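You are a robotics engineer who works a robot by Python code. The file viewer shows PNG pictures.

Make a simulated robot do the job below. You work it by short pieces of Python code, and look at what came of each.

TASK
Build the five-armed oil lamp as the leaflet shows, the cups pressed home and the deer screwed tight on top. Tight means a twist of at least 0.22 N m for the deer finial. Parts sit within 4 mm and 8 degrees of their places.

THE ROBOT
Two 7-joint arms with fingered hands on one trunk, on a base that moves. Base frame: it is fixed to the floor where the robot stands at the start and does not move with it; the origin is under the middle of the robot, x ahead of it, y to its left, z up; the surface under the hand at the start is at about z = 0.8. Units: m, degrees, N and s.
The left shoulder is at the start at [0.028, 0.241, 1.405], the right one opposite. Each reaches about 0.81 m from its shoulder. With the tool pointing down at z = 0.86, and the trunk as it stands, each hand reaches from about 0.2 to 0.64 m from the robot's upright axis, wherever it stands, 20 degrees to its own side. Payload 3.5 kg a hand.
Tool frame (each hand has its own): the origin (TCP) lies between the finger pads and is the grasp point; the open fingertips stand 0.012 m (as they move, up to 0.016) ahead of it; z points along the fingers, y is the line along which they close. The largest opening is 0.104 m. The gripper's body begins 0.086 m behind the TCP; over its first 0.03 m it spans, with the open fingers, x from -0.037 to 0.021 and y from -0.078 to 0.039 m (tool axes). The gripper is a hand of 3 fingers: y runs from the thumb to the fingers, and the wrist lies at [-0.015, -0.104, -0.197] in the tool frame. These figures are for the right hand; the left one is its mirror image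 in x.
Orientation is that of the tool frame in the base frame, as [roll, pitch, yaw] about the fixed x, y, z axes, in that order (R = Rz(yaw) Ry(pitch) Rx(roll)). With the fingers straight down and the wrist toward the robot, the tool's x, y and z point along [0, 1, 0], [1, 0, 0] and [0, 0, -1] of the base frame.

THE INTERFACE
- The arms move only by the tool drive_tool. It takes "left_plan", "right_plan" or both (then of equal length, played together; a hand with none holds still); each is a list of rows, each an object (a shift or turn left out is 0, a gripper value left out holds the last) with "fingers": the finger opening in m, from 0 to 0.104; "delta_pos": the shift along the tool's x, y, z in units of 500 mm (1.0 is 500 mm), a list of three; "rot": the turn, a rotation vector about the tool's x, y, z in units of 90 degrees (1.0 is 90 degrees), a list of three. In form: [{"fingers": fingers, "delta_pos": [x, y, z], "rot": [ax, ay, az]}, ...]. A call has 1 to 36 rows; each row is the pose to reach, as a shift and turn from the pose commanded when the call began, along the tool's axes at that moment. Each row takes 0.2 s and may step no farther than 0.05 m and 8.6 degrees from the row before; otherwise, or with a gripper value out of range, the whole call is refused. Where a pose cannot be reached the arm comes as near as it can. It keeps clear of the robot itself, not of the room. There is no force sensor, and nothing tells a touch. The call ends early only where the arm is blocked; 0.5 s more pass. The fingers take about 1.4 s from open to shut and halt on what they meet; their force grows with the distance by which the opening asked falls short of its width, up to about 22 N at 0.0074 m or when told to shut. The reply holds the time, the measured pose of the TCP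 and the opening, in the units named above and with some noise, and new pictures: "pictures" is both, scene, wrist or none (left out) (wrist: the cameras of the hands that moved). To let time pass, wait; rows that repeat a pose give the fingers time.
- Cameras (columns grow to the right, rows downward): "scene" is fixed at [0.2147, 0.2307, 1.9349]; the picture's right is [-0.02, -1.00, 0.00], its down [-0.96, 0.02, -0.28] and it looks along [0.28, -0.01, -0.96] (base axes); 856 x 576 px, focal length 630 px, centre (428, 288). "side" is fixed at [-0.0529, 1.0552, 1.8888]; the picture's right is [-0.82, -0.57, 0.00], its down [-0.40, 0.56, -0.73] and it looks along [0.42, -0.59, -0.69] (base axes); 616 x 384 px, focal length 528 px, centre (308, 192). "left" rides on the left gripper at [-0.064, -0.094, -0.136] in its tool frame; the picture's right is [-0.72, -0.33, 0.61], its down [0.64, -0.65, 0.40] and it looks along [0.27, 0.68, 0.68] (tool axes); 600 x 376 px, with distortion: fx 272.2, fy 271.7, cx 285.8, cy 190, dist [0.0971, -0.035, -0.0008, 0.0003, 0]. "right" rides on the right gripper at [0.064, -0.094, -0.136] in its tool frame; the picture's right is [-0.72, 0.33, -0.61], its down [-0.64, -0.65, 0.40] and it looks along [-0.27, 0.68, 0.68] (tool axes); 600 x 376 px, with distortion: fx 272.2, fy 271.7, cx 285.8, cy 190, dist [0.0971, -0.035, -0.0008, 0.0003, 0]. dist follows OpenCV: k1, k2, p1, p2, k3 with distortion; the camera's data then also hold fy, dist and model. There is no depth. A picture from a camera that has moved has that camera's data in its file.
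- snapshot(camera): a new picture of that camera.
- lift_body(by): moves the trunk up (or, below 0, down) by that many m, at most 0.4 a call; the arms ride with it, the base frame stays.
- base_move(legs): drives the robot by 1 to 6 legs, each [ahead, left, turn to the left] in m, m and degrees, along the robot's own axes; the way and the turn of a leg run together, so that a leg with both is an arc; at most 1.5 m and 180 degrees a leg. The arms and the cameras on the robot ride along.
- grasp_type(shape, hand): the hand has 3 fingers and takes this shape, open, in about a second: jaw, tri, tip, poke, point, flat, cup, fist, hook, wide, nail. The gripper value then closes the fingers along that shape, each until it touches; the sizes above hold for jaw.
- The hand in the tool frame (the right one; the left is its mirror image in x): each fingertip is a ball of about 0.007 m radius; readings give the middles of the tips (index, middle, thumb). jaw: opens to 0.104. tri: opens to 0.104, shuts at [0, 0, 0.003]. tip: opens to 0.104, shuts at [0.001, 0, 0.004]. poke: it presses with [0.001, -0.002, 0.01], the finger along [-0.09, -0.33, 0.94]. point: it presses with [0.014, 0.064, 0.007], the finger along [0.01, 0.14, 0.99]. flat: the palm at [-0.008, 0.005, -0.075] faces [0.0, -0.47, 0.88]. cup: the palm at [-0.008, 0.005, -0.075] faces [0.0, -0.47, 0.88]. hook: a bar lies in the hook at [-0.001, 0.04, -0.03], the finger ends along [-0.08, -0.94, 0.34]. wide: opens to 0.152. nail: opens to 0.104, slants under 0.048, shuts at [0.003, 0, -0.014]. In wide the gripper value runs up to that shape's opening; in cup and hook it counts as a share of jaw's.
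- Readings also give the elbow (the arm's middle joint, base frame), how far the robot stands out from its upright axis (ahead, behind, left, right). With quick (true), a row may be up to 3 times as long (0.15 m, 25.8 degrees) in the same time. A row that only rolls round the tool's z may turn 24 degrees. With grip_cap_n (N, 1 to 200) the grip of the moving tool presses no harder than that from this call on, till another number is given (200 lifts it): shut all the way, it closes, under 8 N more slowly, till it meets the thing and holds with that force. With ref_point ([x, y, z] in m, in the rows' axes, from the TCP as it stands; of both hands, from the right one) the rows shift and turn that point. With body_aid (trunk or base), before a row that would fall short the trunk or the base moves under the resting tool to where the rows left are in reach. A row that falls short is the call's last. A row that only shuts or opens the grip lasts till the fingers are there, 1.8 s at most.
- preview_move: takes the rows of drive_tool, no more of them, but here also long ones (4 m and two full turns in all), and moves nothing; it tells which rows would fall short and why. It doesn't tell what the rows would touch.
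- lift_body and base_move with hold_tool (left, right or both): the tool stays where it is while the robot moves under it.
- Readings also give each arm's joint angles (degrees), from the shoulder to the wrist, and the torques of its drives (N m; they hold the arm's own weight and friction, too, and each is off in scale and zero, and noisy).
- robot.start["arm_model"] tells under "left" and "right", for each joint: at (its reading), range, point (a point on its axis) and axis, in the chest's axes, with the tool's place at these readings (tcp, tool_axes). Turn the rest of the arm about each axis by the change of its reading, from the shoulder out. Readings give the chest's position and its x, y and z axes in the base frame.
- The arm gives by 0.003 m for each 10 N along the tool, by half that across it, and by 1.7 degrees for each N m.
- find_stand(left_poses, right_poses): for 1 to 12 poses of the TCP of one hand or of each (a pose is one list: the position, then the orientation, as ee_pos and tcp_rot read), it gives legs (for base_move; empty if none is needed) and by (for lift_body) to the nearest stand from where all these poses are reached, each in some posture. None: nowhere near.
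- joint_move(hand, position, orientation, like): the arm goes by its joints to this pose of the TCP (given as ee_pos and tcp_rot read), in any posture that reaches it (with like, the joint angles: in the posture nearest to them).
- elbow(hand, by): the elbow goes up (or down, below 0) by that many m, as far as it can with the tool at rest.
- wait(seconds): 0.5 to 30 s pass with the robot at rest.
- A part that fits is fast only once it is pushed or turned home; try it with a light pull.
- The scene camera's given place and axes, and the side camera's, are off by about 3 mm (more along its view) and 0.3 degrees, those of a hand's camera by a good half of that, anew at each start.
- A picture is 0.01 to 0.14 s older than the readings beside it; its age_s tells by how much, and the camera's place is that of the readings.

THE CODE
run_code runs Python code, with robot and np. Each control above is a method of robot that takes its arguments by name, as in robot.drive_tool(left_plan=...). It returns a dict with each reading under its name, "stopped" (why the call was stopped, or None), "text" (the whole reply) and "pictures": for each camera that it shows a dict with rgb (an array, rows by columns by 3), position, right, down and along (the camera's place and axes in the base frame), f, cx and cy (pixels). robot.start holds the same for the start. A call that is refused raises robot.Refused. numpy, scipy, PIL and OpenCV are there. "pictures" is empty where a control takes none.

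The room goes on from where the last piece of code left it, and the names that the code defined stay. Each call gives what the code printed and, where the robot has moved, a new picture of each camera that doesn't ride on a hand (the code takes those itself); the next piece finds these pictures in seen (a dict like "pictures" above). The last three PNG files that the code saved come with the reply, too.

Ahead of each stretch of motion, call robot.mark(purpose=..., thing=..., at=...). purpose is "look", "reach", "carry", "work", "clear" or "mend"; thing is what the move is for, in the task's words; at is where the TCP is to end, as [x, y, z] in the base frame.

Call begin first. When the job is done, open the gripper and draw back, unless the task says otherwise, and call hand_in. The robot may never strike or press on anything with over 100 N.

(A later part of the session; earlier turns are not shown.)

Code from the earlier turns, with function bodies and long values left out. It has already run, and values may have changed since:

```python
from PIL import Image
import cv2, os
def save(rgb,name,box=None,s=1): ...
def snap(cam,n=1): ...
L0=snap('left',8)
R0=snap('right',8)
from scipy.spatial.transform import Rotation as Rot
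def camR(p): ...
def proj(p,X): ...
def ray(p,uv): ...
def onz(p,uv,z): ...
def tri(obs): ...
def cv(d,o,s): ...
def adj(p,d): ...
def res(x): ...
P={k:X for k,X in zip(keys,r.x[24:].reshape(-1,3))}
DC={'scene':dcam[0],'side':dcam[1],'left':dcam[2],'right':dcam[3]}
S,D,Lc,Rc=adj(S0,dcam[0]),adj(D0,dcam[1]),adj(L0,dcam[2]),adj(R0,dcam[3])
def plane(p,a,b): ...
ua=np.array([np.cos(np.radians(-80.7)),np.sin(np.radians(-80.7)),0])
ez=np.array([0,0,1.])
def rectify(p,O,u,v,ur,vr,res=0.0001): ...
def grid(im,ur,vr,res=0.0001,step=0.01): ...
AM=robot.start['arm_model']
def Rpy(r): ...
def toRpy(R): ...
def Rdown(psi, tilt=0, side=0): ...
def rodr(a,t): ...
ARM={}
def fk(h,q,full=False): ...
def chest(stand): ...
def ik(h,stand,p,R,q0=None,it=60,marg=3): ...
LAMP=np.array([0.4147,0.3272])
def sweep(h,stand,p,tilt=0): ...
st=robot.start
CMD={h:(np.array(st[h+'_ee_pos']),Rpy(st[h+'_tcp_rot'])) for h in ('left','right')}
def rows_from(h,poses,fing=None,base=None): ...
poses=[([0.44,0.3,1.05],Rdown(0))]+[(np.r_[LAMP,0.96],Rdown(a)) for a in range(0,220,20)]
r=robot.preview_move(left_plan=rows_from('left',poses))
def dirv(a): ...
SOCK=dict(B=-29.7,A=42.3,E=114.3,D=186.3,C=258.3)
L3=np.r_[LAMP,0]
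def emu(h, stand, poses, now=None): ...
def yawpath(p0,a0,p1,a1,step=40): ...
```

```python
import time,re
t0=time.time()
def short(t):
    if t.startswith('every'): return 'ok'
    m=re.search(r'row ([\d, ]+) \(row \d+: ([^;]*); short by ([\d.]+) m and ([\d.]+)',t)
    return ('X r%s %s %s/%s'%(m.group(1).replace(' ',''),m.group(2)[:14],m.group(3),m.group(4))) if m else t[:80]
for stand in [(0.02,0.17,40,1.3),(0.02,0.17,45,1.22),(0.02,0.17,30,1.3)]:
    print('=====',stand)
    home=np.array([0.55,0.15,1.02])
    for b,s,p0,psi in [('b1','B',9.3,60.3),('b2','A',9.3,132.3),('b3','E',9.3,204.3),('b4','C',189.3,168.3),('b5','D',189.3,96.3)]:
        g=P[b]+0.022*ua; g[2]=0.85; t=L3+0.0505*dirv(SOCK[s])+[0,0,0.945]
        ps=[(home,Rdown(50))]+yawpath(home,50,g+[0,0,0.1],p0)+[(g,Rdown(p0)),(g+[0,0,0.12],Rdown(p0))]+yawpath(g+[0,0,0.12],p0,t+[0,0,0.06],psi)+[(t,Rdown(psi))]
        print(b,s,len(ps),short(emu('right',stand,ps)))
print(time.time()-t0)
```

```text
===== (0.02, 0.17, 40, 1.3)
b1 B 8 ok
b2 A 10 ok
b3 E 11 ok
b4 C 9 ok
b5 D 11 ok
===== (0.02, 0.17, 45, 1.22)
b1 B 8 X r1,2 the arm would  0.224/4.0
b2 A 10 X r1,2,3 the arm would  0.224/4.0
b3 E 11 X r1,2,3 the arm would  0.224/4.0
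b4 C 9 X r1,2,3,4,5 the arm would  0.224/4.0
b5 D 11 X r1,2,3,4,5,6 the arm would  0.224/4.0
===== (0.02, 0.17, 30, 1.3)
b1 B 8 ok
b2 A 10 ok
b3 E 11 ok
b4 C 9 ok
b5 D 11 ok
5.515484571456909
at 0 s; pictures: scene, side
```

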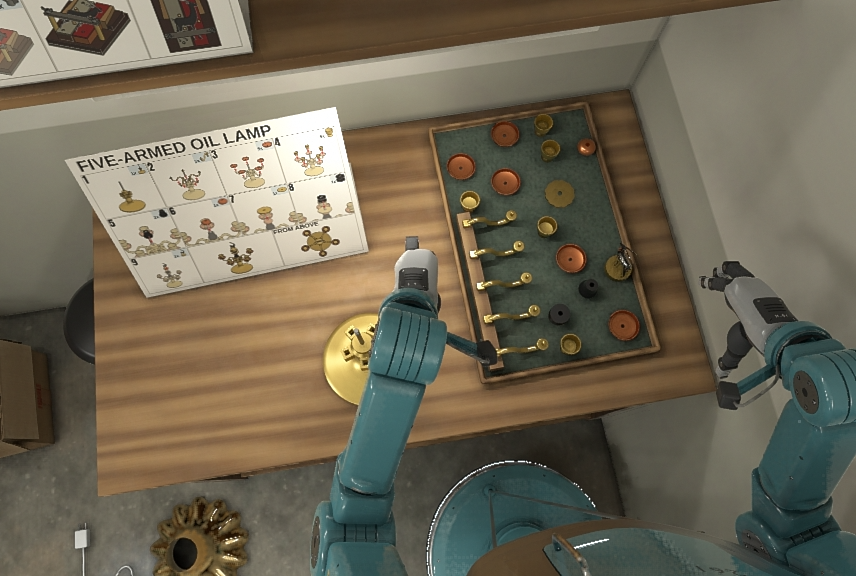

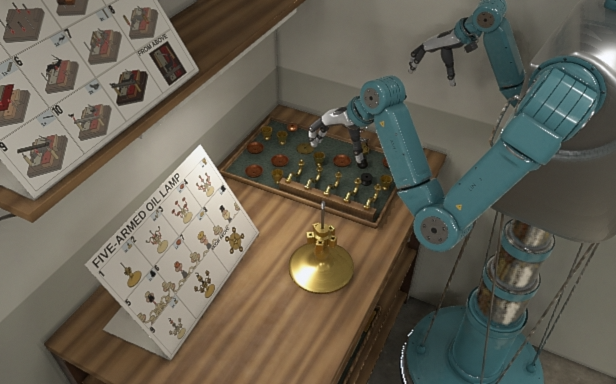

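```python
def feas(h,stand,p,R):
    best=None
    for q0 in ([30,10,-10,90,0,-60,0],[40,50,-30,80,40,-40,30],[50,20,10,40,-40,-40,-30],[30,70,20,90,-60,50,60]):
        q,e,pts=ik(h,stand,p,R,q0,it=80)
        if e<1e-3: return q,pts[3]
    return None
gz=dict(d1=.815,d2=.815,d3=.815,d4=.815,d5=.815,c1=.833,c2=.833,c3=.833,c4=.833,c5=.833,ball=.816,disc=.815,vase=.82,spool=.82)
for xy in [(0.02,0.17,40),(0.03,0.13,42),(0.025,0.15,45)]:
  print(xy)
  for k in ['d1','d2','d3','c1','c2','c3','ball','disc','d4','d5','c4','c5']:
    s=''
    for z in (1.3,1.25,1.2,1.15,1.1,1.05):
        ok=[a for a in range(-40,121,20) if feas('right',xy+(z,),np.r_[P[k][:2],gz[k]],Rdown(a))]
        s+=' | %.2f:%s'%(z,(min(ok),max(ok)) if ok else '-')
    print(k,s)
```

```text
(0.02, 0.17, 40)
d1  | 1.30:(0, 0) | 1.25:(-20, 40) | 1.20:(-40, 40) | 1.15:(-40, 60) | 1.10:(-40, 60) | 1.05:(-40, 60)
d2  | 1.30:- | 1.25:- | 1.20:- | 1.15:(-20, 0) | 1.10:(-20, 20) | 1.05:(-20, 20)
d3  | 1.30:(-40, 40) | 1.25:(-40, 60) | 1.20:(-40, 60) | 1.15:(-40, 80) | 1.10:(-40, 80) | 1.05:(-40, 80)
c1  | 1.30:(-40, 80) | 1.25:(-40, 80) | 1.20:(-40, 100) | 1.15:(-40, 100) | 1.10:(-40, 120) | 1.05:(-40, 120)
c2  | 1.30:- | 1.25:- | 1.20:- | 1.15:(-20, 0) | 1.10:(-20, 0) | 1.05:(-20, 20)
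c3  | 1.30:(-20, 0) | 1.25:(-40, 20) | 1.20:(-40, 40) | 1.15:(-40, 40) | 1.10:(-40, 40) | 1.05:(-40, 40)
ball  | 1.30:- | 1.25:- | 1.20:(-40, 0) | 1.15:(-40, 20) | 1.10:(-40, 20) | 1.05:(-40, 20)
disc  | 1.30:(-40, 40) | 1.25:(-40, 60) | 1.20:(-40, 80) | 1.15:(-40, 80) | 1.10:(-40, 80) | 1.05:(-40, 80)
d4  | 1.30:(-40, 120) | 1.25:(-40, 120) | 1.20:(-40, 120) | 1.15:(-40, 120) | 1.10:(-40, 120) | 1.05:(-40, 120)
d5  | 1.30:(-40, 120) | 1.25:(-40, 120) | 1.20:(-40, 120) | 1.15:(0, 120) | 1.10:(20, 120) | 1.05:(20, 120)
c4  | 1.30:(-40, 100) | 1.25:(-40, 120) | 1.20:(-40, 120) | 1.15:(-40, 120) | 1.10:(-40, 120) | 1.05:(-40, 120)
c5  | 1.30:(-40, 120) | 1.25:(-40, 120) | 1.20:(40, 120) | 1.15:(60, 120) | 1.10:(80, 120) | 1.05:(80, 120)
(0.03, 0.13, 42)
d1  | 1.30:(0, 20) | 1.25:(-20, 40) | 1.20:(-40, 60) | 1.15:(-40, 60) | 1.10:(-40, 60) | 1.05:(-40, 80)
d2  | 1.30:- | 1.25:- | 1.20:(0, 0) | 1.15:(-20, 20) | 1.10:(-40, 20) | 1.05:(-40, 40)
d3  | 1.30:(-40, 60) | 1.25:(-40, 60) | 1.20:(-40, 80) | 1.15:(-40, 80) | 1.10:(-40, 100) | 1.05:(-40, 100)
c1  | 1.30:(-40, 80) | 1.25:(-40, 100) | 1.20:(-40, 100) | 1.15:(-40, 120) | 1.10:(-40, 120) | 1.05:(-40, 120)
c2  | 1.30:- | 1.25:- | 1.20:(-20, 0) | 1.15:(-20, 20) | 1.10:(-40, 20) | 1.05:(-40, 20)
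c3  | 1.30:(-40, 20) | 1.25:(-40, 40) | 1.20:(-40, 40) | 1.15:(-40, 60) | 1.10:(-40, 60) | 1.05:(-40, 60)
ball  | 1.30:- | 1.25:(-40, 0) | 1.20:(-40, 20) | 1.15:(-40, 40) | 1.10:(-40, 40) | 1.05:(-40, 40)
disc  | 1.30:(-40, 60) | 1.25:(-40, 80) | 1.20:(-40, 80) | 1.15:(-40, 100) | 1.10:(-40, 100) | 1.05:(-40, 100)
d4  | 1.30:(-40, 120) | 1.25:(-40, 120) | 1.20:(-40, 120) | 1.15:(-40, 120) | 1.10:(-40, 120) | 1.05:(-40, 120)
d5  | 1.30:(-40, 120) | 1.25:(-40, 120) | 1.20:(-40, 120) | 1.15:(20, 120) | 1.10:(40, 120) | 1.05:(40, 120)
c4  | 1.30:(-40, 120) | 1.25:(-40, 120) | 1.20:(-40, 120) | 1.15:(-40, 120) | 1.10:(-40, 120) | 1.05:(-40, 120)
c5  | 1.30:(-40, 120) | 1.25:(-40, 120) | 1.20:(60, 120) | 1.15:(80, 120) | 1.10:(100, 120) | 1.05:(100, 120)
(0.025, 0.15, 45)
d1  | 1.30:(-20, 20) | 1.25:(-40, 40) | 1.20:(-40, 60) | 1.15:(-40, 60) | 1.10:(-40, 80) | 1.05:(-40, 80)
d2  | 1.30:- | 1.25:- | 1.20:(-20, 20) | 1.15:(-40, 20) | 1.10:(-40, 40) | 1.05:(-40, 40)
d3  | 1.30:(-40, 60) | 1.25:(-40, 60) | 1.20:(-40, 80) | 1.15:(-40, 80) | 1.10:(-40, 100) | 1.05:(-40, 100)
c1  | 1.30:(-40, 80) | 1.25:(-40, 100) | 1.20:(-40, 100) | 1.15:(-40, 120) | 1.10:(-40, 120) | 1.05:(-40, 120)
c2  | 1.30:- | 1.25:- | 1.20:(-20, 0) | 1.15:(-40, 20) | 1.10:(-40, 20) | 1.05:(-40, 20)
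c3  | 1.30:(-40, 20) | 1.25:(-40, 40) | 1.20:(-40, 40) | 1.15:(-40, 60) | 1.10:(-40, 60) | 1.05:(-40, 60)
ball  | 1.30:- | 1.25:(-40, 0) | 1.20:(-40, 20) | 1.15:(-40, 20) | 1.10:(-40, 40) | 1.05:(-40, 40)
disc  | 1.30:(-40, 60) | 1.25:(-40, 80) | 1.20:(-40, 80) | 1.15:(-40, 100) | 1.10:(-40, 100) | 1.05:(-40, 100)
d4  | 1.30:(-40, 120) | 1.25:(-40, 120) | 1.20:(-40, 120) | 1.15:(-40, 120) | 1.10:(-40, 120) | 1.05:(-40, 120)
d5  | 1.30:(-40, 120) | 1.25:(-40, 120) | 1.20:(-40, 120) | 1.15:(20, 120) | 1.10:(20, 120) | 1.05:(40, 120)
c4  | 1.30:(-40, 120) | 1.25:(-40, 120) | 1.20:(-40, 120) | 1.15:(-40, 120) | 1.10:(-40, 120) | 1.05:(-40, 120)
c5  | 1.30:(-40, 120) | 1.25:(-40, 120) | 1.20:(60, 120) | 1.15:(80, 120) | 1.10:(80, 120) | 1.05:(80, 120)
at 0 s; pictures: none, as the robot has not moved
```

```python
def zoom(p,box,s,pts=None,name=None,gain=1.0,r=3):
    im=np.array(Image.fromarray(p['rgb']).crop(box).resize((int((box[2]-box[0])*s),int((box[3]-box[1])*s)),Image.BICUBIC))
    if gain!=1: im=(255*np.clip(im/255.,0,1)**(1/gain)).astype(np.uint8)
    im=np.ascontiguousarray(im)
    if pts is not None:
        for col,X in pts:
            for u in proj(p,X):
                if np.all(np.abs(u)<5000): cv2.circle(im,(int((u[0]-box[0])*s),int((u[1]-box[1])*s)),r,col,-1)
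    if name: save(im,name)
    return im
e0=np.array([0.3386,-0.2925]); e1=np.array([0.1918,0.7881]); T=np.linspace(0,1,60)[:,None]
edge=lambda z:np.c_[e0+(e1-e0)*T,np.full(60,z)]
circ=lambda c,r,z,n=60:np.c_[c[0]+r*np.cos(np.linspace(0,6.283,n)),c[1]+r*np.sin(np.linspace(0,6.283,n)),np.full(n,z)]
pts=[((255,0,0),edge(0)),((0,255,0),edge(0.8)),((0,255,255),circ((0.005,0),0.24,0.2)),((255,0,255),circ((0.005,0),0.24,0.05))]
zoom(D,(300,170,616,384),4,pts,'a.png',1.8,2); zoom(S,(200,380,720,576),2.5,pts,'b.png',1.8,2)
```

```text
at 0 s; pictures: a.png, b.png
```

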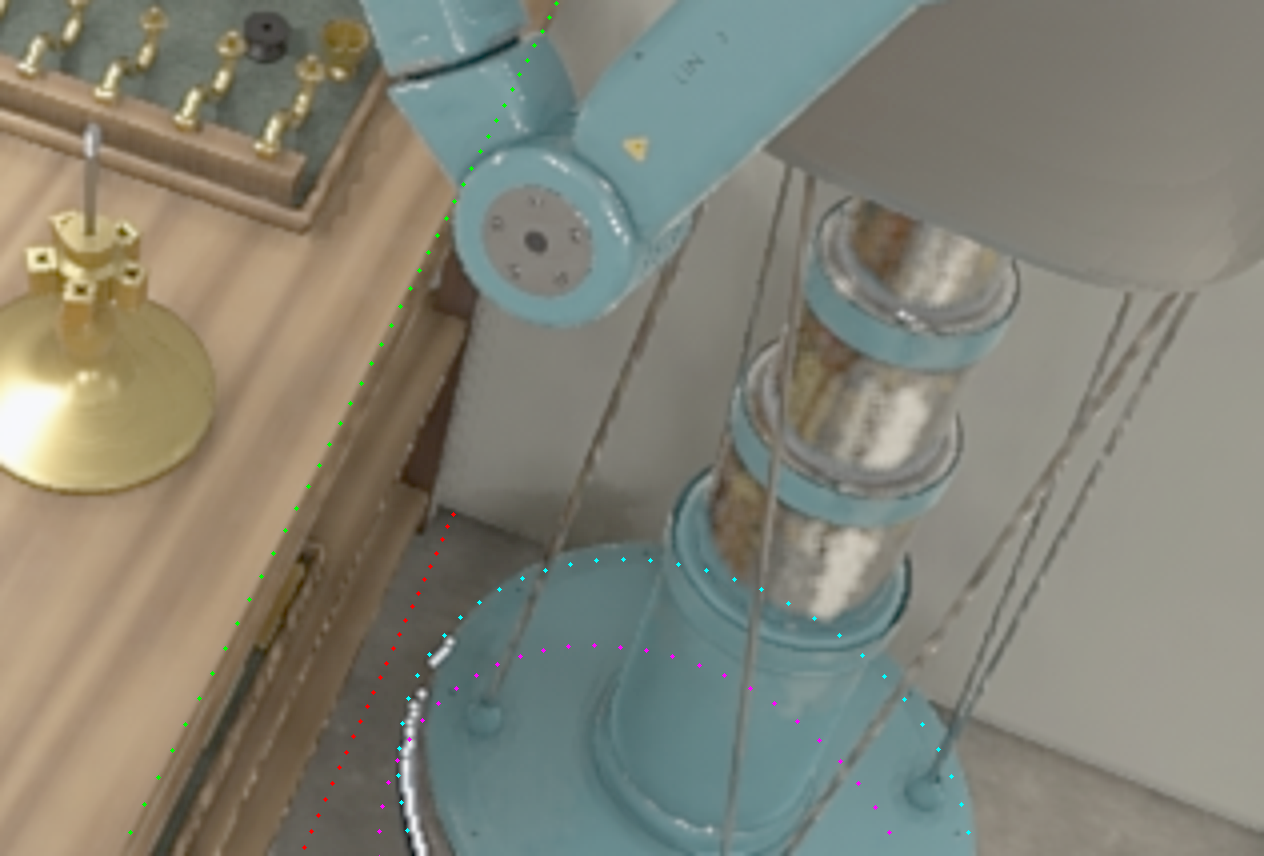

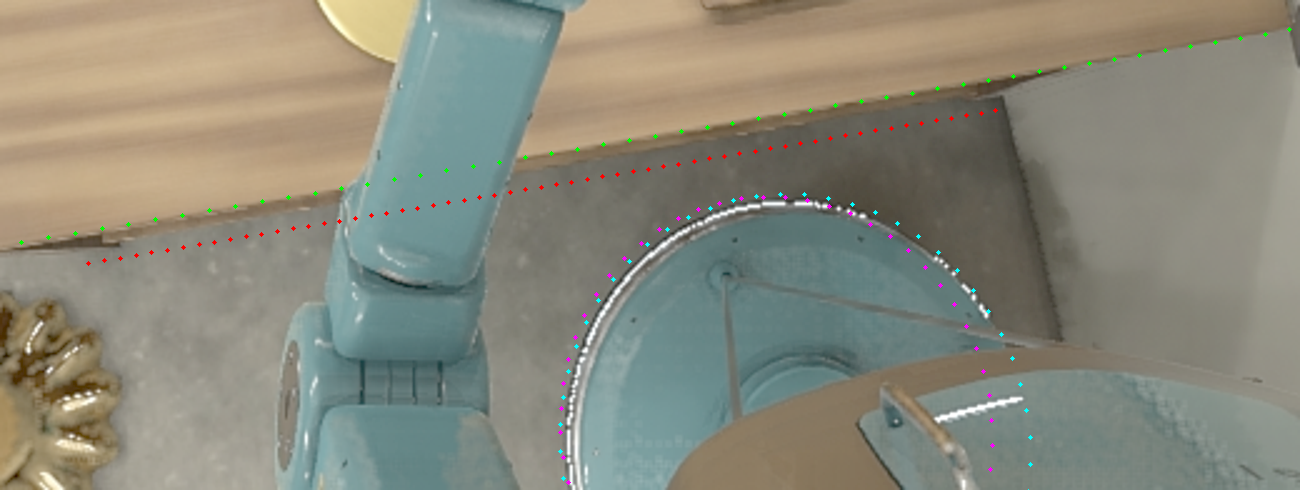

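```python
ps=[robot.snapshot(camera='right')['pictures']['right'] for i in range(6)]
print(np.array([p['position'] for p in ps])); print(np.array([p['along'] for p in ps]))
robot.mark(purpose='reach',thing='first lamp arm in the rack',at=[0.39,0.33,1.148])
r=robot.base_move(legs=[[0.075,0.158,44]]); print(r['text']); LAST=r
```

```text
[[ 0.2895 -0.0814  1.2847]
 [ 0.2895 -0.0814  1.2847]
 [ 0.2895 -0.0814  1.2847]
 [ 0.2895 -0.0814  1.2847]
 [ 0.2895 -0.0814  1.2847]
 [ 0.2895 -0.0814  1.2847]]
[[ 0.6844 -0.2694 -0.6774]
 [ 0.6844 -0.2694 -0.6774]
 [ 0.6844 -0.2694 -0.6774]
 [ 0.6844 -0.2694 -0.6774]
 [ 0.6844 -0.2694 -0.6774]
 [ 0.6844 -0.2694 -0.6774]]
time: 3.3
left_ee_pos: [0.1717, 0.6379, 1.1172]
left_tcp_rot: [180.0, 0.0, 132.9]
left_width: 0.1039
left_shape: jaw
left_fingertips: [[-0.0063, 0.0579, 0.0031], [0.0118, 0.0585, 0.004], [-0.0004, -0.0586, 0.0019]]
left_joint angles: [17.1, 16.3, -8.8, 125.2, 12.0, -101.0, 16.6]
left_joint torques: [8.66, 2.18, 1.66, 3.94, -0.07, 0.53, -0.01]
left_elbow: [-0.1114, 0.5003, 1.1333]
right_ee_pos: [0.3879, 0.3269, 1.1489]
right_tcp_rot: [179.9, 0.0, 132.9]
right_width: 0.1034
right_shape: jaw
right_fingertips: [[0.0055, 0.058, 0.0032], [-0.0116, 0.0594, 0.0041], [0.0002, -0.0593, 0.002]]
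right_joint angles: [15.1, -2.9, -18.4, 136.1, -10.6, -114.3, 11.5]
right_joint torques: [6.88, -2.56, 0.3, 4.11, 0.02, 0.65, 0.19]
right_elbow: [0.2525, 0.0978, 1.121]
trunk travel left (down, up): [-0.499, 0.255]
robot x, y, heading: [0.0061, 0.1706, 42.8]
stands out: [0.515, 0.24, 0.382, 0.295]
chest position: [0.0137, 0.1756, 1.406]
chest axes: [[0.7325, 0.6804, -0.023], [-0.6806, 0.7327, -0.0004], [0.0166, 0.0159, 0.9997]]
at 3 s; pictures: scene, side
```

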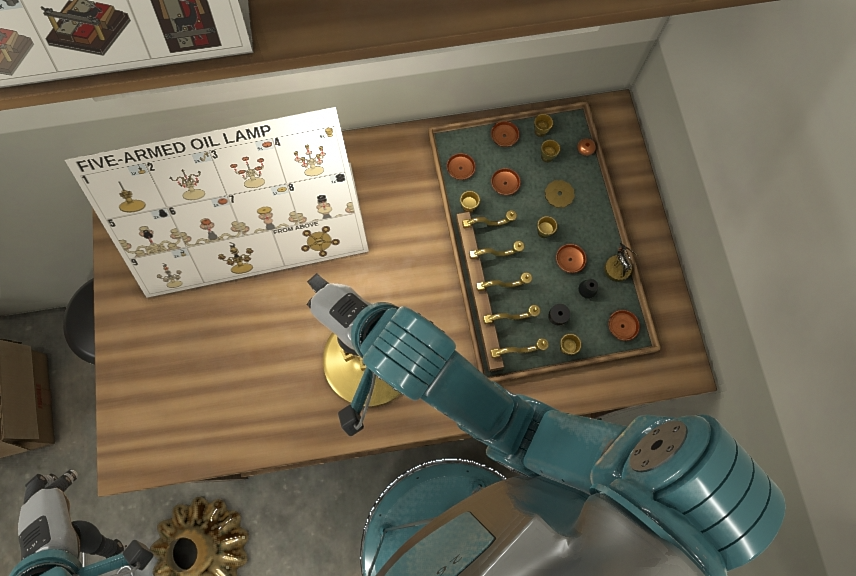

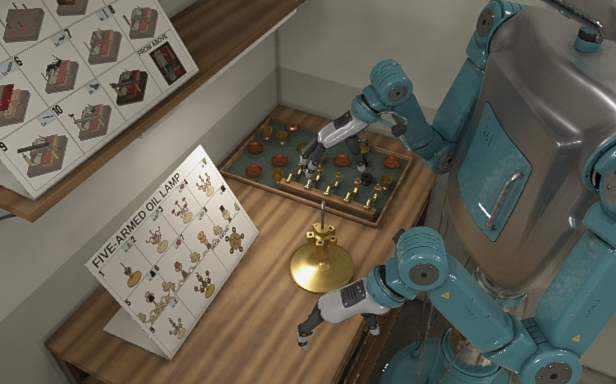

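```python
def cams(n=4,which=('scene','side','left','right')): return {c:snap(c,n) for c in which}
V1=cams(6)
def mount(p,r,h):
    Rt=Rpy(r[h+'_tcp_rot']); return Rt.T@(p['position']-np.array(r[h+'_ee_pos'])),Rt.T@camR(p)
for h,a in (('left',L0),('right',R0)):
    print(mount(a,robot.start,h)); print(mount(V1[h],LAST,h))
save(V1['right']['rgb'],'r.png',s=2.4); save(V1['left']['rgb'],'l.png',s=2.4)
```

```text
(array([-0.0646, -0.0931, -0.1365]), array([[-0.7197,  0.6408,  0.2672],
       [-0.3286, -0.6534,  0.682 ],
       [ 0.6116,  0.403 ,  0.6808]]))
(array([-0.0644, -0.0926, -0.1353]), array([[-0.7191,  0.641 ,  0.2684],
       [-0.3273, -0.6532,  0.6828],
       [ 0.613 ,  0.4031,  0.6795]]))
(array([ 0.0607, -0.0939, -0.1372]), array([[-0.721 , -0.6389, -0.2682],
       [ 0.3241, -0.6531,  0.6845],
       [-0.6125,  0.4065,  0.6779]]))
(array([ 0.0626, -0.0959, -0.1356]), array([[-0.7192, -0.6405, -0.2692],
       [ 0.3265, -0.6536,  0.6828],
       [-0.6132,  0.4032,  0.6792]]))
at 3 s; pictures: r.png, l.png
```

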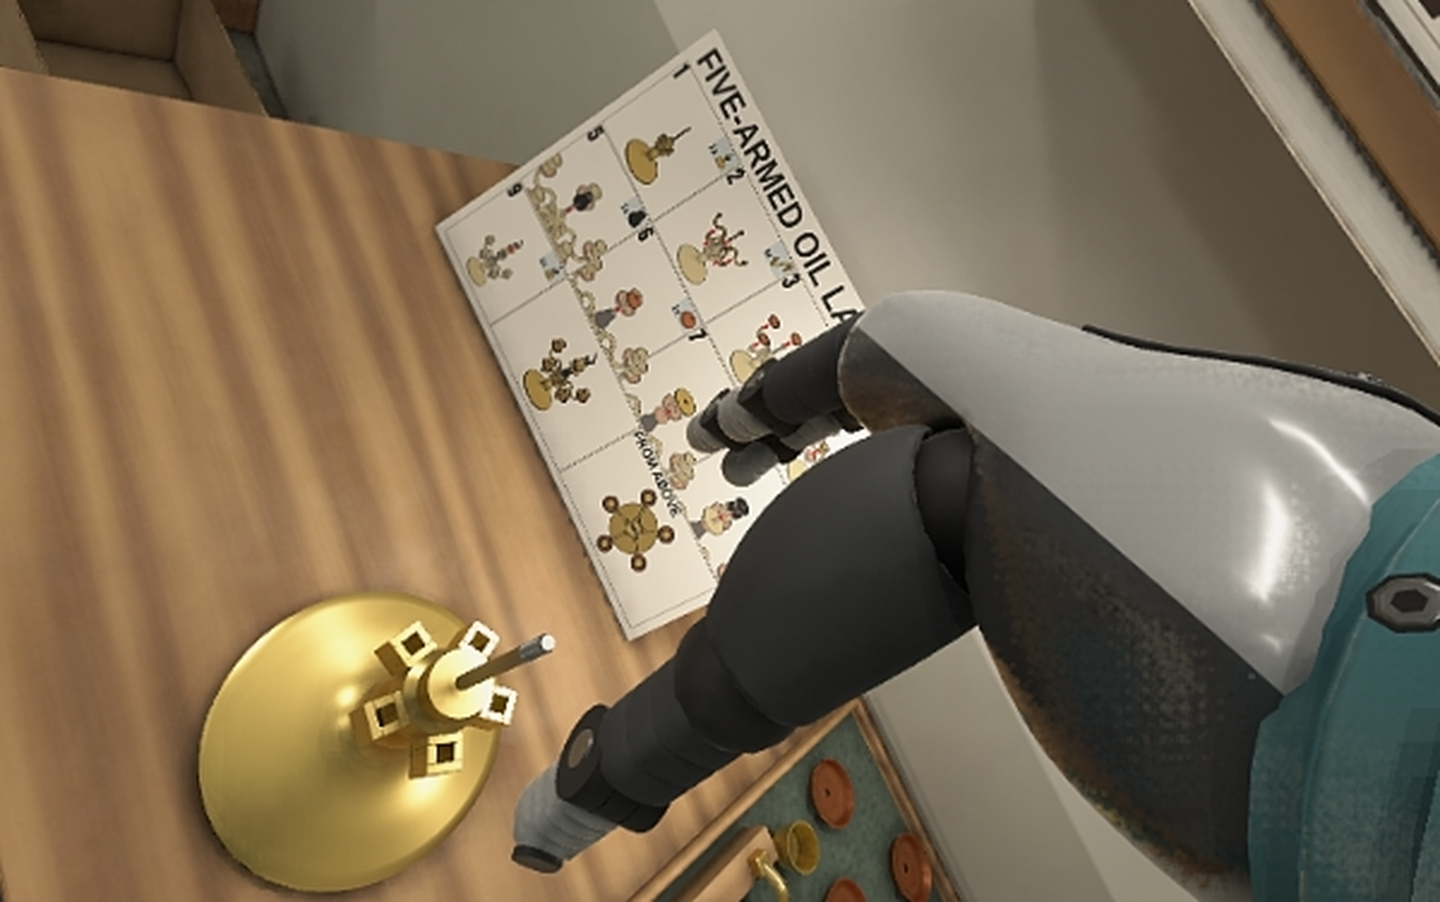

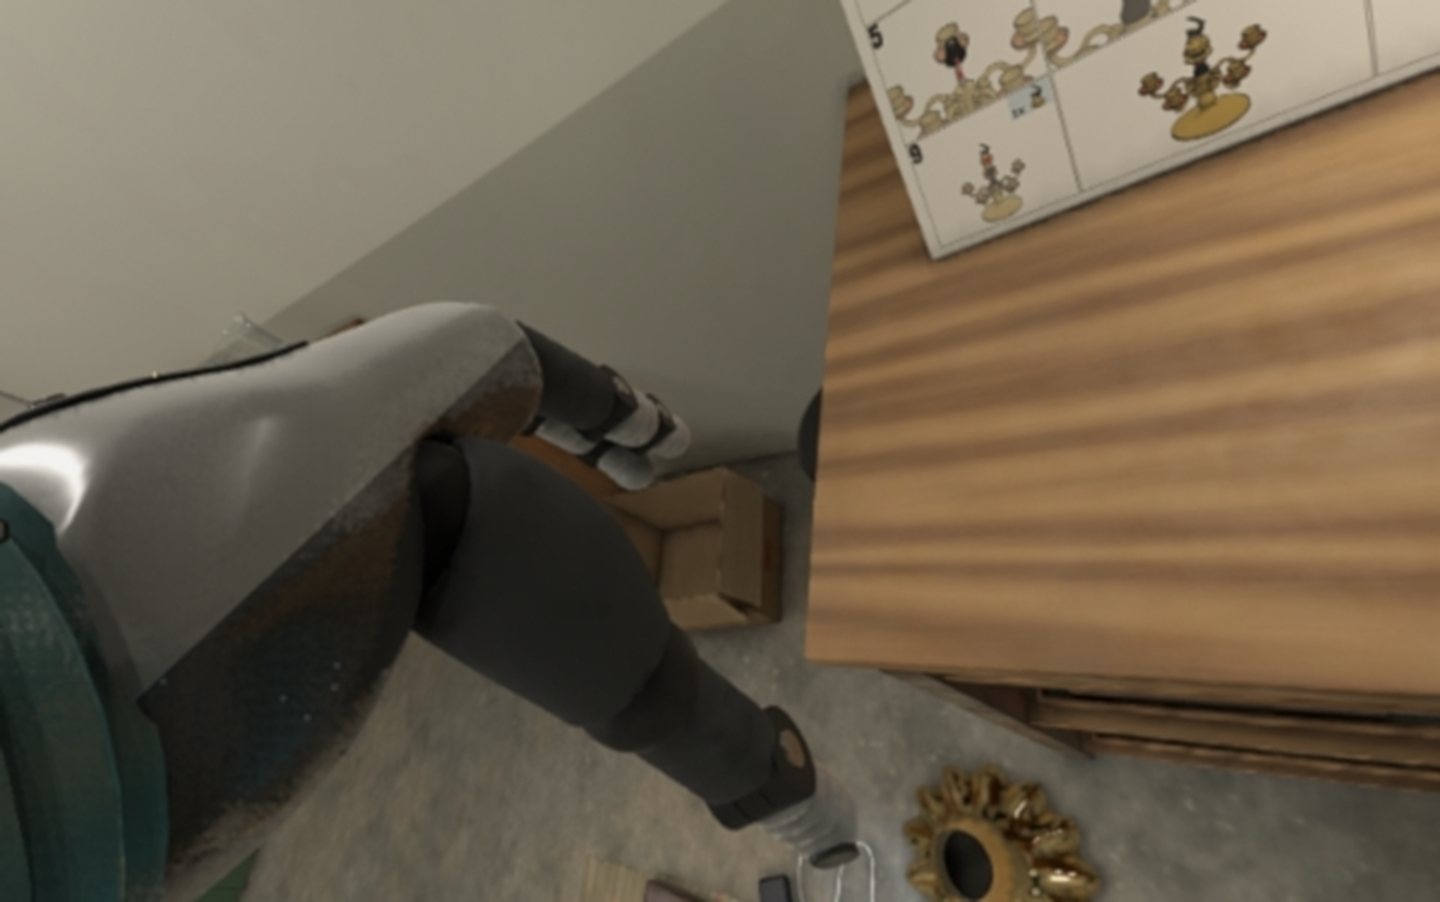

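```python
def cal(p,c): return adj(p,DC[c])
R1=cal(V1['right'],'right')
ex,ey=np.array([1.,0,0]),np.array([0,1.,0])
ur=vr=(-.05,.05)
def top(p,c,z,w=0.05,res=0.0001,step=0.01,g=True):
    im=rectify(p,np.array([c[0],c[1],z]),ex,ey,(-w,w),(-w,w),res)
    return grid(im,(-w,w),(-w,w),res,step) if g else im
save(top(R1,LAMP,0.9285),'a.png')
zoom(R1,(140,245,240,335),12,name='b.png')
save(top(S,LAMP,0.9285),'c.png')
```

```text
at 3 s; pictures: a.png, b.png, c.png
```

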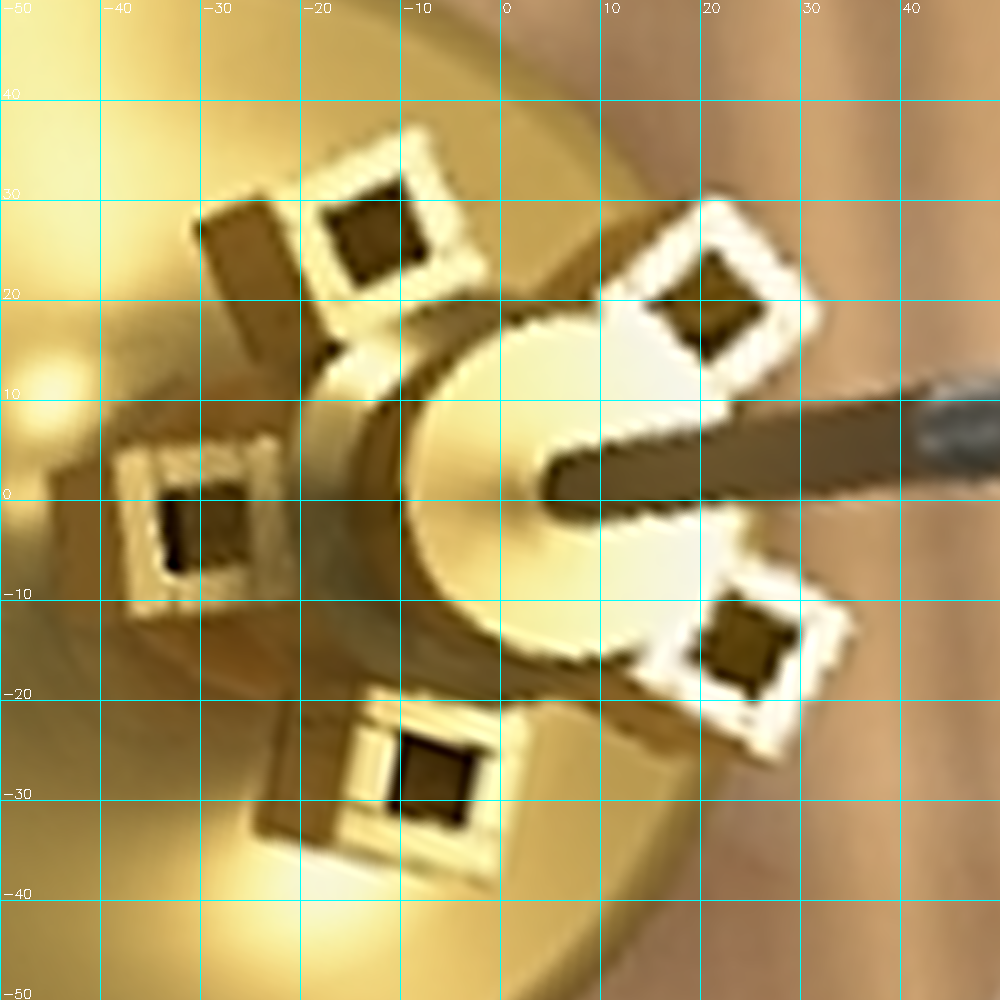

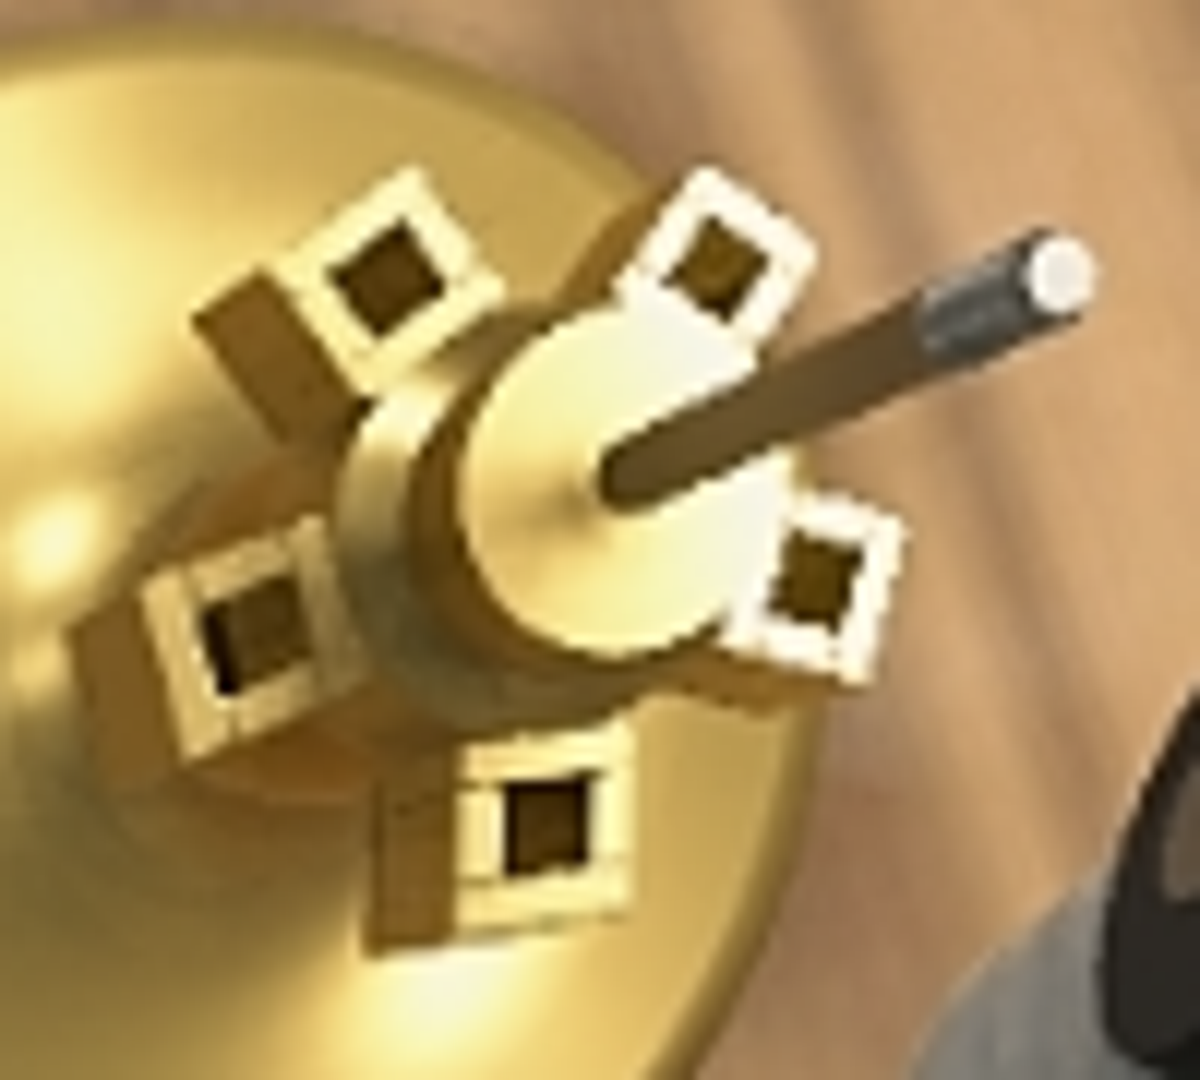

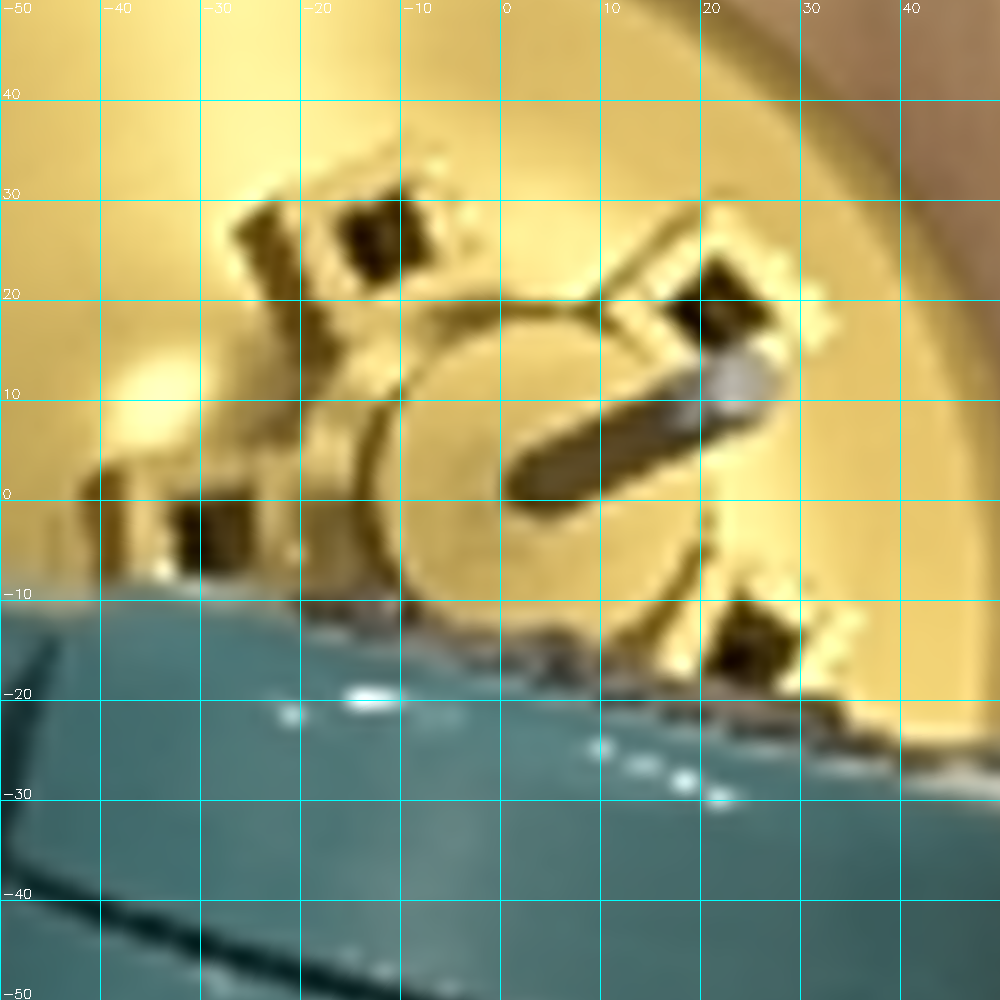

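```python
def orth(M): U,_,Vt=np.linalg.svd(M); return U@Vt
MR={'right':orth(np.array([[-0.7195,0.327,-0.6128],[-0.6405,-0.6535,0.4035],[-0.2685,0.683,0.6795]]).T),
    'left':orth(np.array([[-0.7195,-0.327,0.6128],[0.6405,-0.6535,0.4035],[0.2685,0.683,0.6795]]).T)}
MP={'right':np.array([0.064,-0.094,-0.136]),'left':np.array([-0.064,-0.094,-0.136])}
def tcp_of(p,h):
    R=camR(p)@MR[h].T; return np.asarray(p['position'])-R@MP[h],R
def pose(h): return tcp_of(robot.snapshot(camera=h)['pictures'][h],h)
def cam_at(h,p,R):
    q=dict(V1[h]); q['position']=p+R@MP[h]; q['right'],q['down'],q['along']=(R@MR[h]).T; return q
from scipy.interpolate import CubicSpline, PchipInterpolator
def path(start,wps,v=0.035,w=8.0,blend=0.03,vend=None):
    # corner-rounded path through waypoints, sampled into rows with ease in and out
    pts=[start]+list(wps); dp=[];dR=[]
    ps=[np.asarray(pts[0][0],float)];Rs=[pts[0][1]]
    for (p0,R0_),(p1,R1_) in zip(pts[:-1],pts[1:]):
        p0=np.asarray(p0,float);p1=np.asarray(p1,float); rv=Rot.from_matrix(R0_.T@R1_).as_rotvec()
        n=max(1,int(np.ceil(max(np.linalg.norm(p1-p0)/v,np.degrees(np.linalg.norm(rv))/w)*40)))
        for i in range(1,n+1): ps.append(p0+(p1-p0)*i/n); Rs.append(R0_@Rot.from_rotvec(rv*i/n).as_matrix())
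    ps=np.array(ps); Rs=np.array(Rs); k=int(blend/v*40)
    if k>0:
        pad=lambda A:np.concatenate([np.repeat(A[:1],2*k,0),A,np.repeat(A[-1:],2*k,0)])
        from scipy.ndimage import uniform_filter1d
        ps=uniform_filter1d(pad(ps),2*k+1,axis=0)[k:-k]; Rs=uniform_filter1d(pad(Rs),2*k+1,axis=0)[k:-k]
    n=int(np.ceil((len(ps)-1)/40)); idx=np.round(np.linspace(0,len(ps)-1,n+1)).astype(int)[1:]
    return [(ps[i],orth(Rs[i])) for i in idx]
def resample(ps,start,n):
    al=[start]+ps; t=np.linspace(0,len(ps),n+1)[1:]; out=[]
    for x in t:
        i=min(int(x),len(ps)-1); f=x-i
        out.append((al[i][0]*(1-f)+al[i+1][0]*f, al[i][1]@Rot.from_rotvec(f*Rot.from_matrix(al[i][1].T@al[i+1][1]).as_rotvec()).as_matrix()))
    return out
for h in ('left','right'): CMD[h]=pose(h); print(h,CMD[h][0],toRpy(CMD[h][1]))
def observer(az,r,z,px=(400,85),look=0.955):
    c=L3+r*dirv(az)+[0,0,z]; d=L3+[0,0,look]-c; d/=np.linalg.norm(d)
    a=np.array([(px[0]-285.8)/272,(px[1]-190)/272,1]); a/=np.linalg.norm(a)
    def fr(f,right): r_=right-f*(f@right); r_/=np.linalg.norm(r_); return np.array([r_,np.cross(f,r_),f]).T
    Rc_=fr(d,np.cross(d,ez))@fr(a,np.array([1,0.15,0])).T; R=Rc_@MR['left'].T
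    return c-R@MP['left'],R
OBS=observer(163,0.32,1.04); print(OBS[0],toRpy(OBS[1]),OBS[1])
q=cam_at('left',*OBS)
print(proj(q,[L3+0.115*dirv(a)+[0,0,0.94] for a in SOCK.values()]+[L3+[0,0,z] for z in (0.93,1.04,1.1)]))
for nm,v in dict(knuckle=[0,0.04,-0.075],tip=[0,0,0.01],thumb=[0,-0.05,-0.06],wrist=[0.015,-0.104,-0.197]).items():
    x=OBS[0]+OBS[1]@v; print(nm,x,np.hypot(*(x-L3)[:2]),np.degrees(np.arctan2(*(x-L3)[1::-1])))
STAND=(0.0108,0.174,42.85,1.4055)
pl=path(CMD['left'],[(OBS[0]+[0,0,0.1],OBS[1])]); print(len(pl),robot.preview_move(left_plan=rows_from('left',pl))['text'])
qq=LAST['left_joint angles']
for p,R in pl: qq,e,pts=ik('left',STAND,p,R,qq)
print(qq,e,pts[3])
```

```text
left [0.173  0.6386 1.1165] [-179.9895   -0.023   132.8743]
right [0.3876 0.3245 1.1485] [179.8945   0.0345 132.8761]
[0.225  0.4209 0.9062] [173.4226  44.145  110.5603] [[-0.252   0.9021  0.3502]
 [ 0.6719  0.4236 -0.6076]
 [-0.6965  0.0822 -0.7129]]
[[ 427.4762   72.7647]
 [ 324.8835   70.9935]
 [ 297.4015  107.4189]
 [ 450.7833  151.3563]
 [ 528.549   111.096 ]
 [ 395.8941  106.1898]
 [ 437.6511  -27.7338]
 [ 470.5224 -139.2195]]
knuckle [0.2348 0.4835 0.963 ] 0.23828254074415373 139.02311378207236
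tip [0.2285 0.4149 0.8991] 0.20581616152458768 154.78953899064913
thumb [0.1589 0.4362 0.9449] 0.2780944804639609 156.91966536517862
wrist [0.0584 0.5067 1.0276] 0.3989555834734458 153.26688603558424
9 every row is in reach
left fingertips at the last pose, as now bent (base frame): [[0.279, 0.439, 1.014], [0.276, 0.45, 1.002], [0.172, 0.394, 1.001]]
[-11.1728   4.3005  -8.565  113.5612  48.6222 -62.7227  -1.6562] 2.2156953719024903e-05 [-0.1751  0.3533  1.1049]
at 3 s; pictures: scene, side
```

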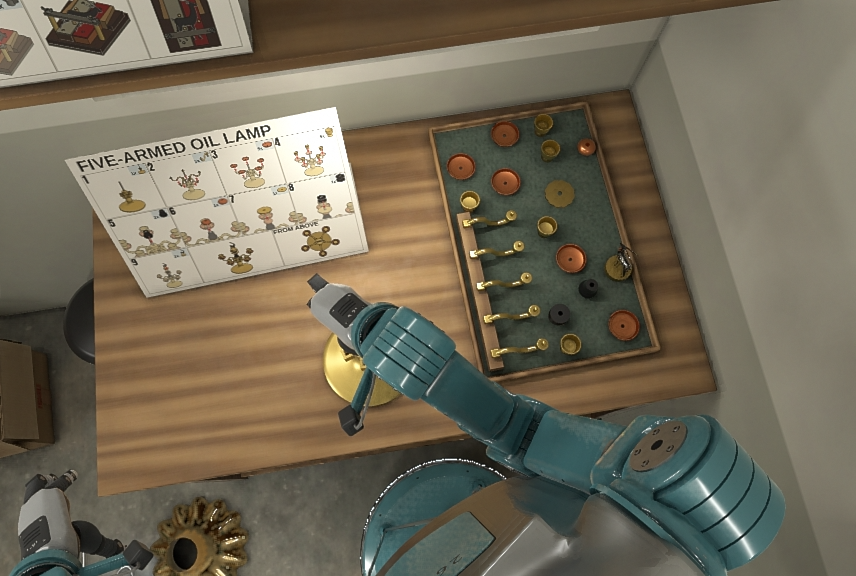

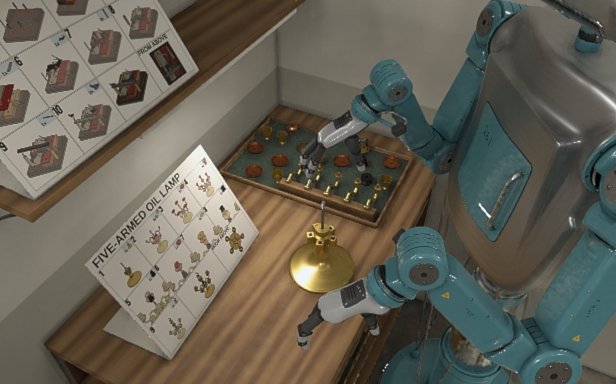

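```python
WID={'left':0.104,'right':0.104}
def brief(r,h):
    p,R=pose(h); c=CMD[h]
    print(h,'t',r['time'],'pos',p,'err mm',((p-c[0])*1000).round(1),'rot err',np.degrees(Rot.from_matrix(R@c[1].T).as_rotvec()).round(2),'w',r[h+'_width'],'elbow',r[h+'_elbow'],'q',r[h+'_joint angles'],'chest z',r['chest position'][2],'stopped',r['stopped'])
LOG=[]
def play(ps,fing=None,quiet=False,check=True,**kw):
    # ps: {hand: [poses]}, fing: {hand: list or value}
    global LAST
    n=max(len(v) for v in ps.values()); fing=fing or {}
    for h in ps:
        if len(ps[h])<n: ps[h]=resample(ps[h],CMD[h],n)
    F={}
    for h in ps:
        f=fing.get(h)
        if f is None: F[h]=None
        elif hasattr(f,'__len__'): F[h]=list(f)
        else: F[h]=list(WID[h]+(f-WID[h])*np.minimum(1,np.arange(1,n+1)/max(1,min(n,int(np.ceil(abs(f-WID[h])/0.012))))))
    if check:
        k=int(np.ceil(n/36)); idx=list(range(k-1,n,k))
        t=robot.preview_move(**{h+'_plan':rows_from(h,[ps[h][i] for i in idx]) for h in ps})['text']
        if not t.startswith('every'): raise RuntimeError('preview: '+t)
    for a in range(0,n,36):
        plan={h+'_plan':rows_from(h,ps[h][a:a+36],None if F[h] is None else F[h][a:a+36]) for h in ps}
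        r=robot.drive_tool(**plan,**kw); LAST=r
        for h in ps:
            CMD[h]=ps[h][min(n,a+36)-1]
            if F[h] is not None: WID[h]=F[h][min(n,a+36)-1]
        if r['stopped']: print(r['text']); raise RuntimeError('stopped')
    for h in ps:
        LOG.append((h,r[h+'_ee_pos'],r[h+'_tcp_rot'],pose(h),r[h+'_joint angles'],r[h+'_joint torques'],r['time']))
        if not quiet: brief(r,h)
    return r
def sync(*hs):
    for h in hs or ('left','right'): CMD[h]=pose(h)
def go(wps,h='right',f=None,v=0.035,w=8.0,blend=0.03,s=True,**kw):
    if s: sync(h)
    return play({h:path(CMD[h],wps,v,w,blend)},{h:f},**kw)
def mark(purpose,thing,at): robot.mark(purpose=purpose,thing=thing,at=[round(float(x),4) for x in at])
OBS=observer(163,0.325,1.04,px=(410,110))
up=lambda d:np.array([0,0,d])
g=P['b2']+0.020*ua; g[2]=0.89
sync()
mark('reach','lamp arm in the rack',g)
pr=path(CMD['right'],[([0.50,0.21,1.11],Rdown(25)),(g+up(0.1),Rdown(9.3))])
pl=path(CMD['left'],[(OBS[0]+up(0.1),OBS[1])])
play({'right':pr,'left':pl},{'right':0.034,'left':0.02})
r=robot.lift_body(by=-0.1); LAST=r; sync(); brief(r,'right'); brief(r,'left')
V2=cams(6); save(V2['right']['rgb'],'r.png',s=2.4); save(V2['left']['rgb'],'l.png',s=2.4)
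```

```text
right t 6.1 pos [0.5959 0.1154 0.992 ] err mm [-2.1  0.8  2. ] rot err [-0.01 -0.2  -0.03] w 0.0327 elbow [0.269, -0.0658, 1.1258] q [-3.9, 19.6, 15.4, 110.4, 5.3, -75.7, 25.8] chest z 1.4061 stopped None
left t 6.1 pos [0.2309 0.4301 1.0163] err mm [0.5 0.8 0.3] rot err [ 0.16 -0.2   0.44] w 0.0172 elbow [-0.2001, 0.384, 1.1117] q [-11.5, 12.3, -13.6, 114.6, 52.7, -50.8, 2.1] chest z 1.4061 stopped None
right t 7.9 pos [0.5979 0.1146 0.8915] err mm [0. 0. 0.] rot err [0. 0. 0.] w 0.0327 elbow [0.2623, -0.0487, 1.0155] q [-2.8, 15.5, 19.3, 112.6, 4.5, -76.0, 21.1] chest z 1.305 stopped None
left t 7.9 pos [0.2315 0.4291 0.9167] err mm [0. 0. 0.] rot err [0. 0. 0.] w 0.0172 elbow [-0.2235, 0.4507, 1.0271] q [-6.3, 26.6, -25.8, 116.8, 51.0, -38.2, 15.9] chest z 1.305 stopped None
at 8 s; pictures: scene, side, r.png, l.png
```

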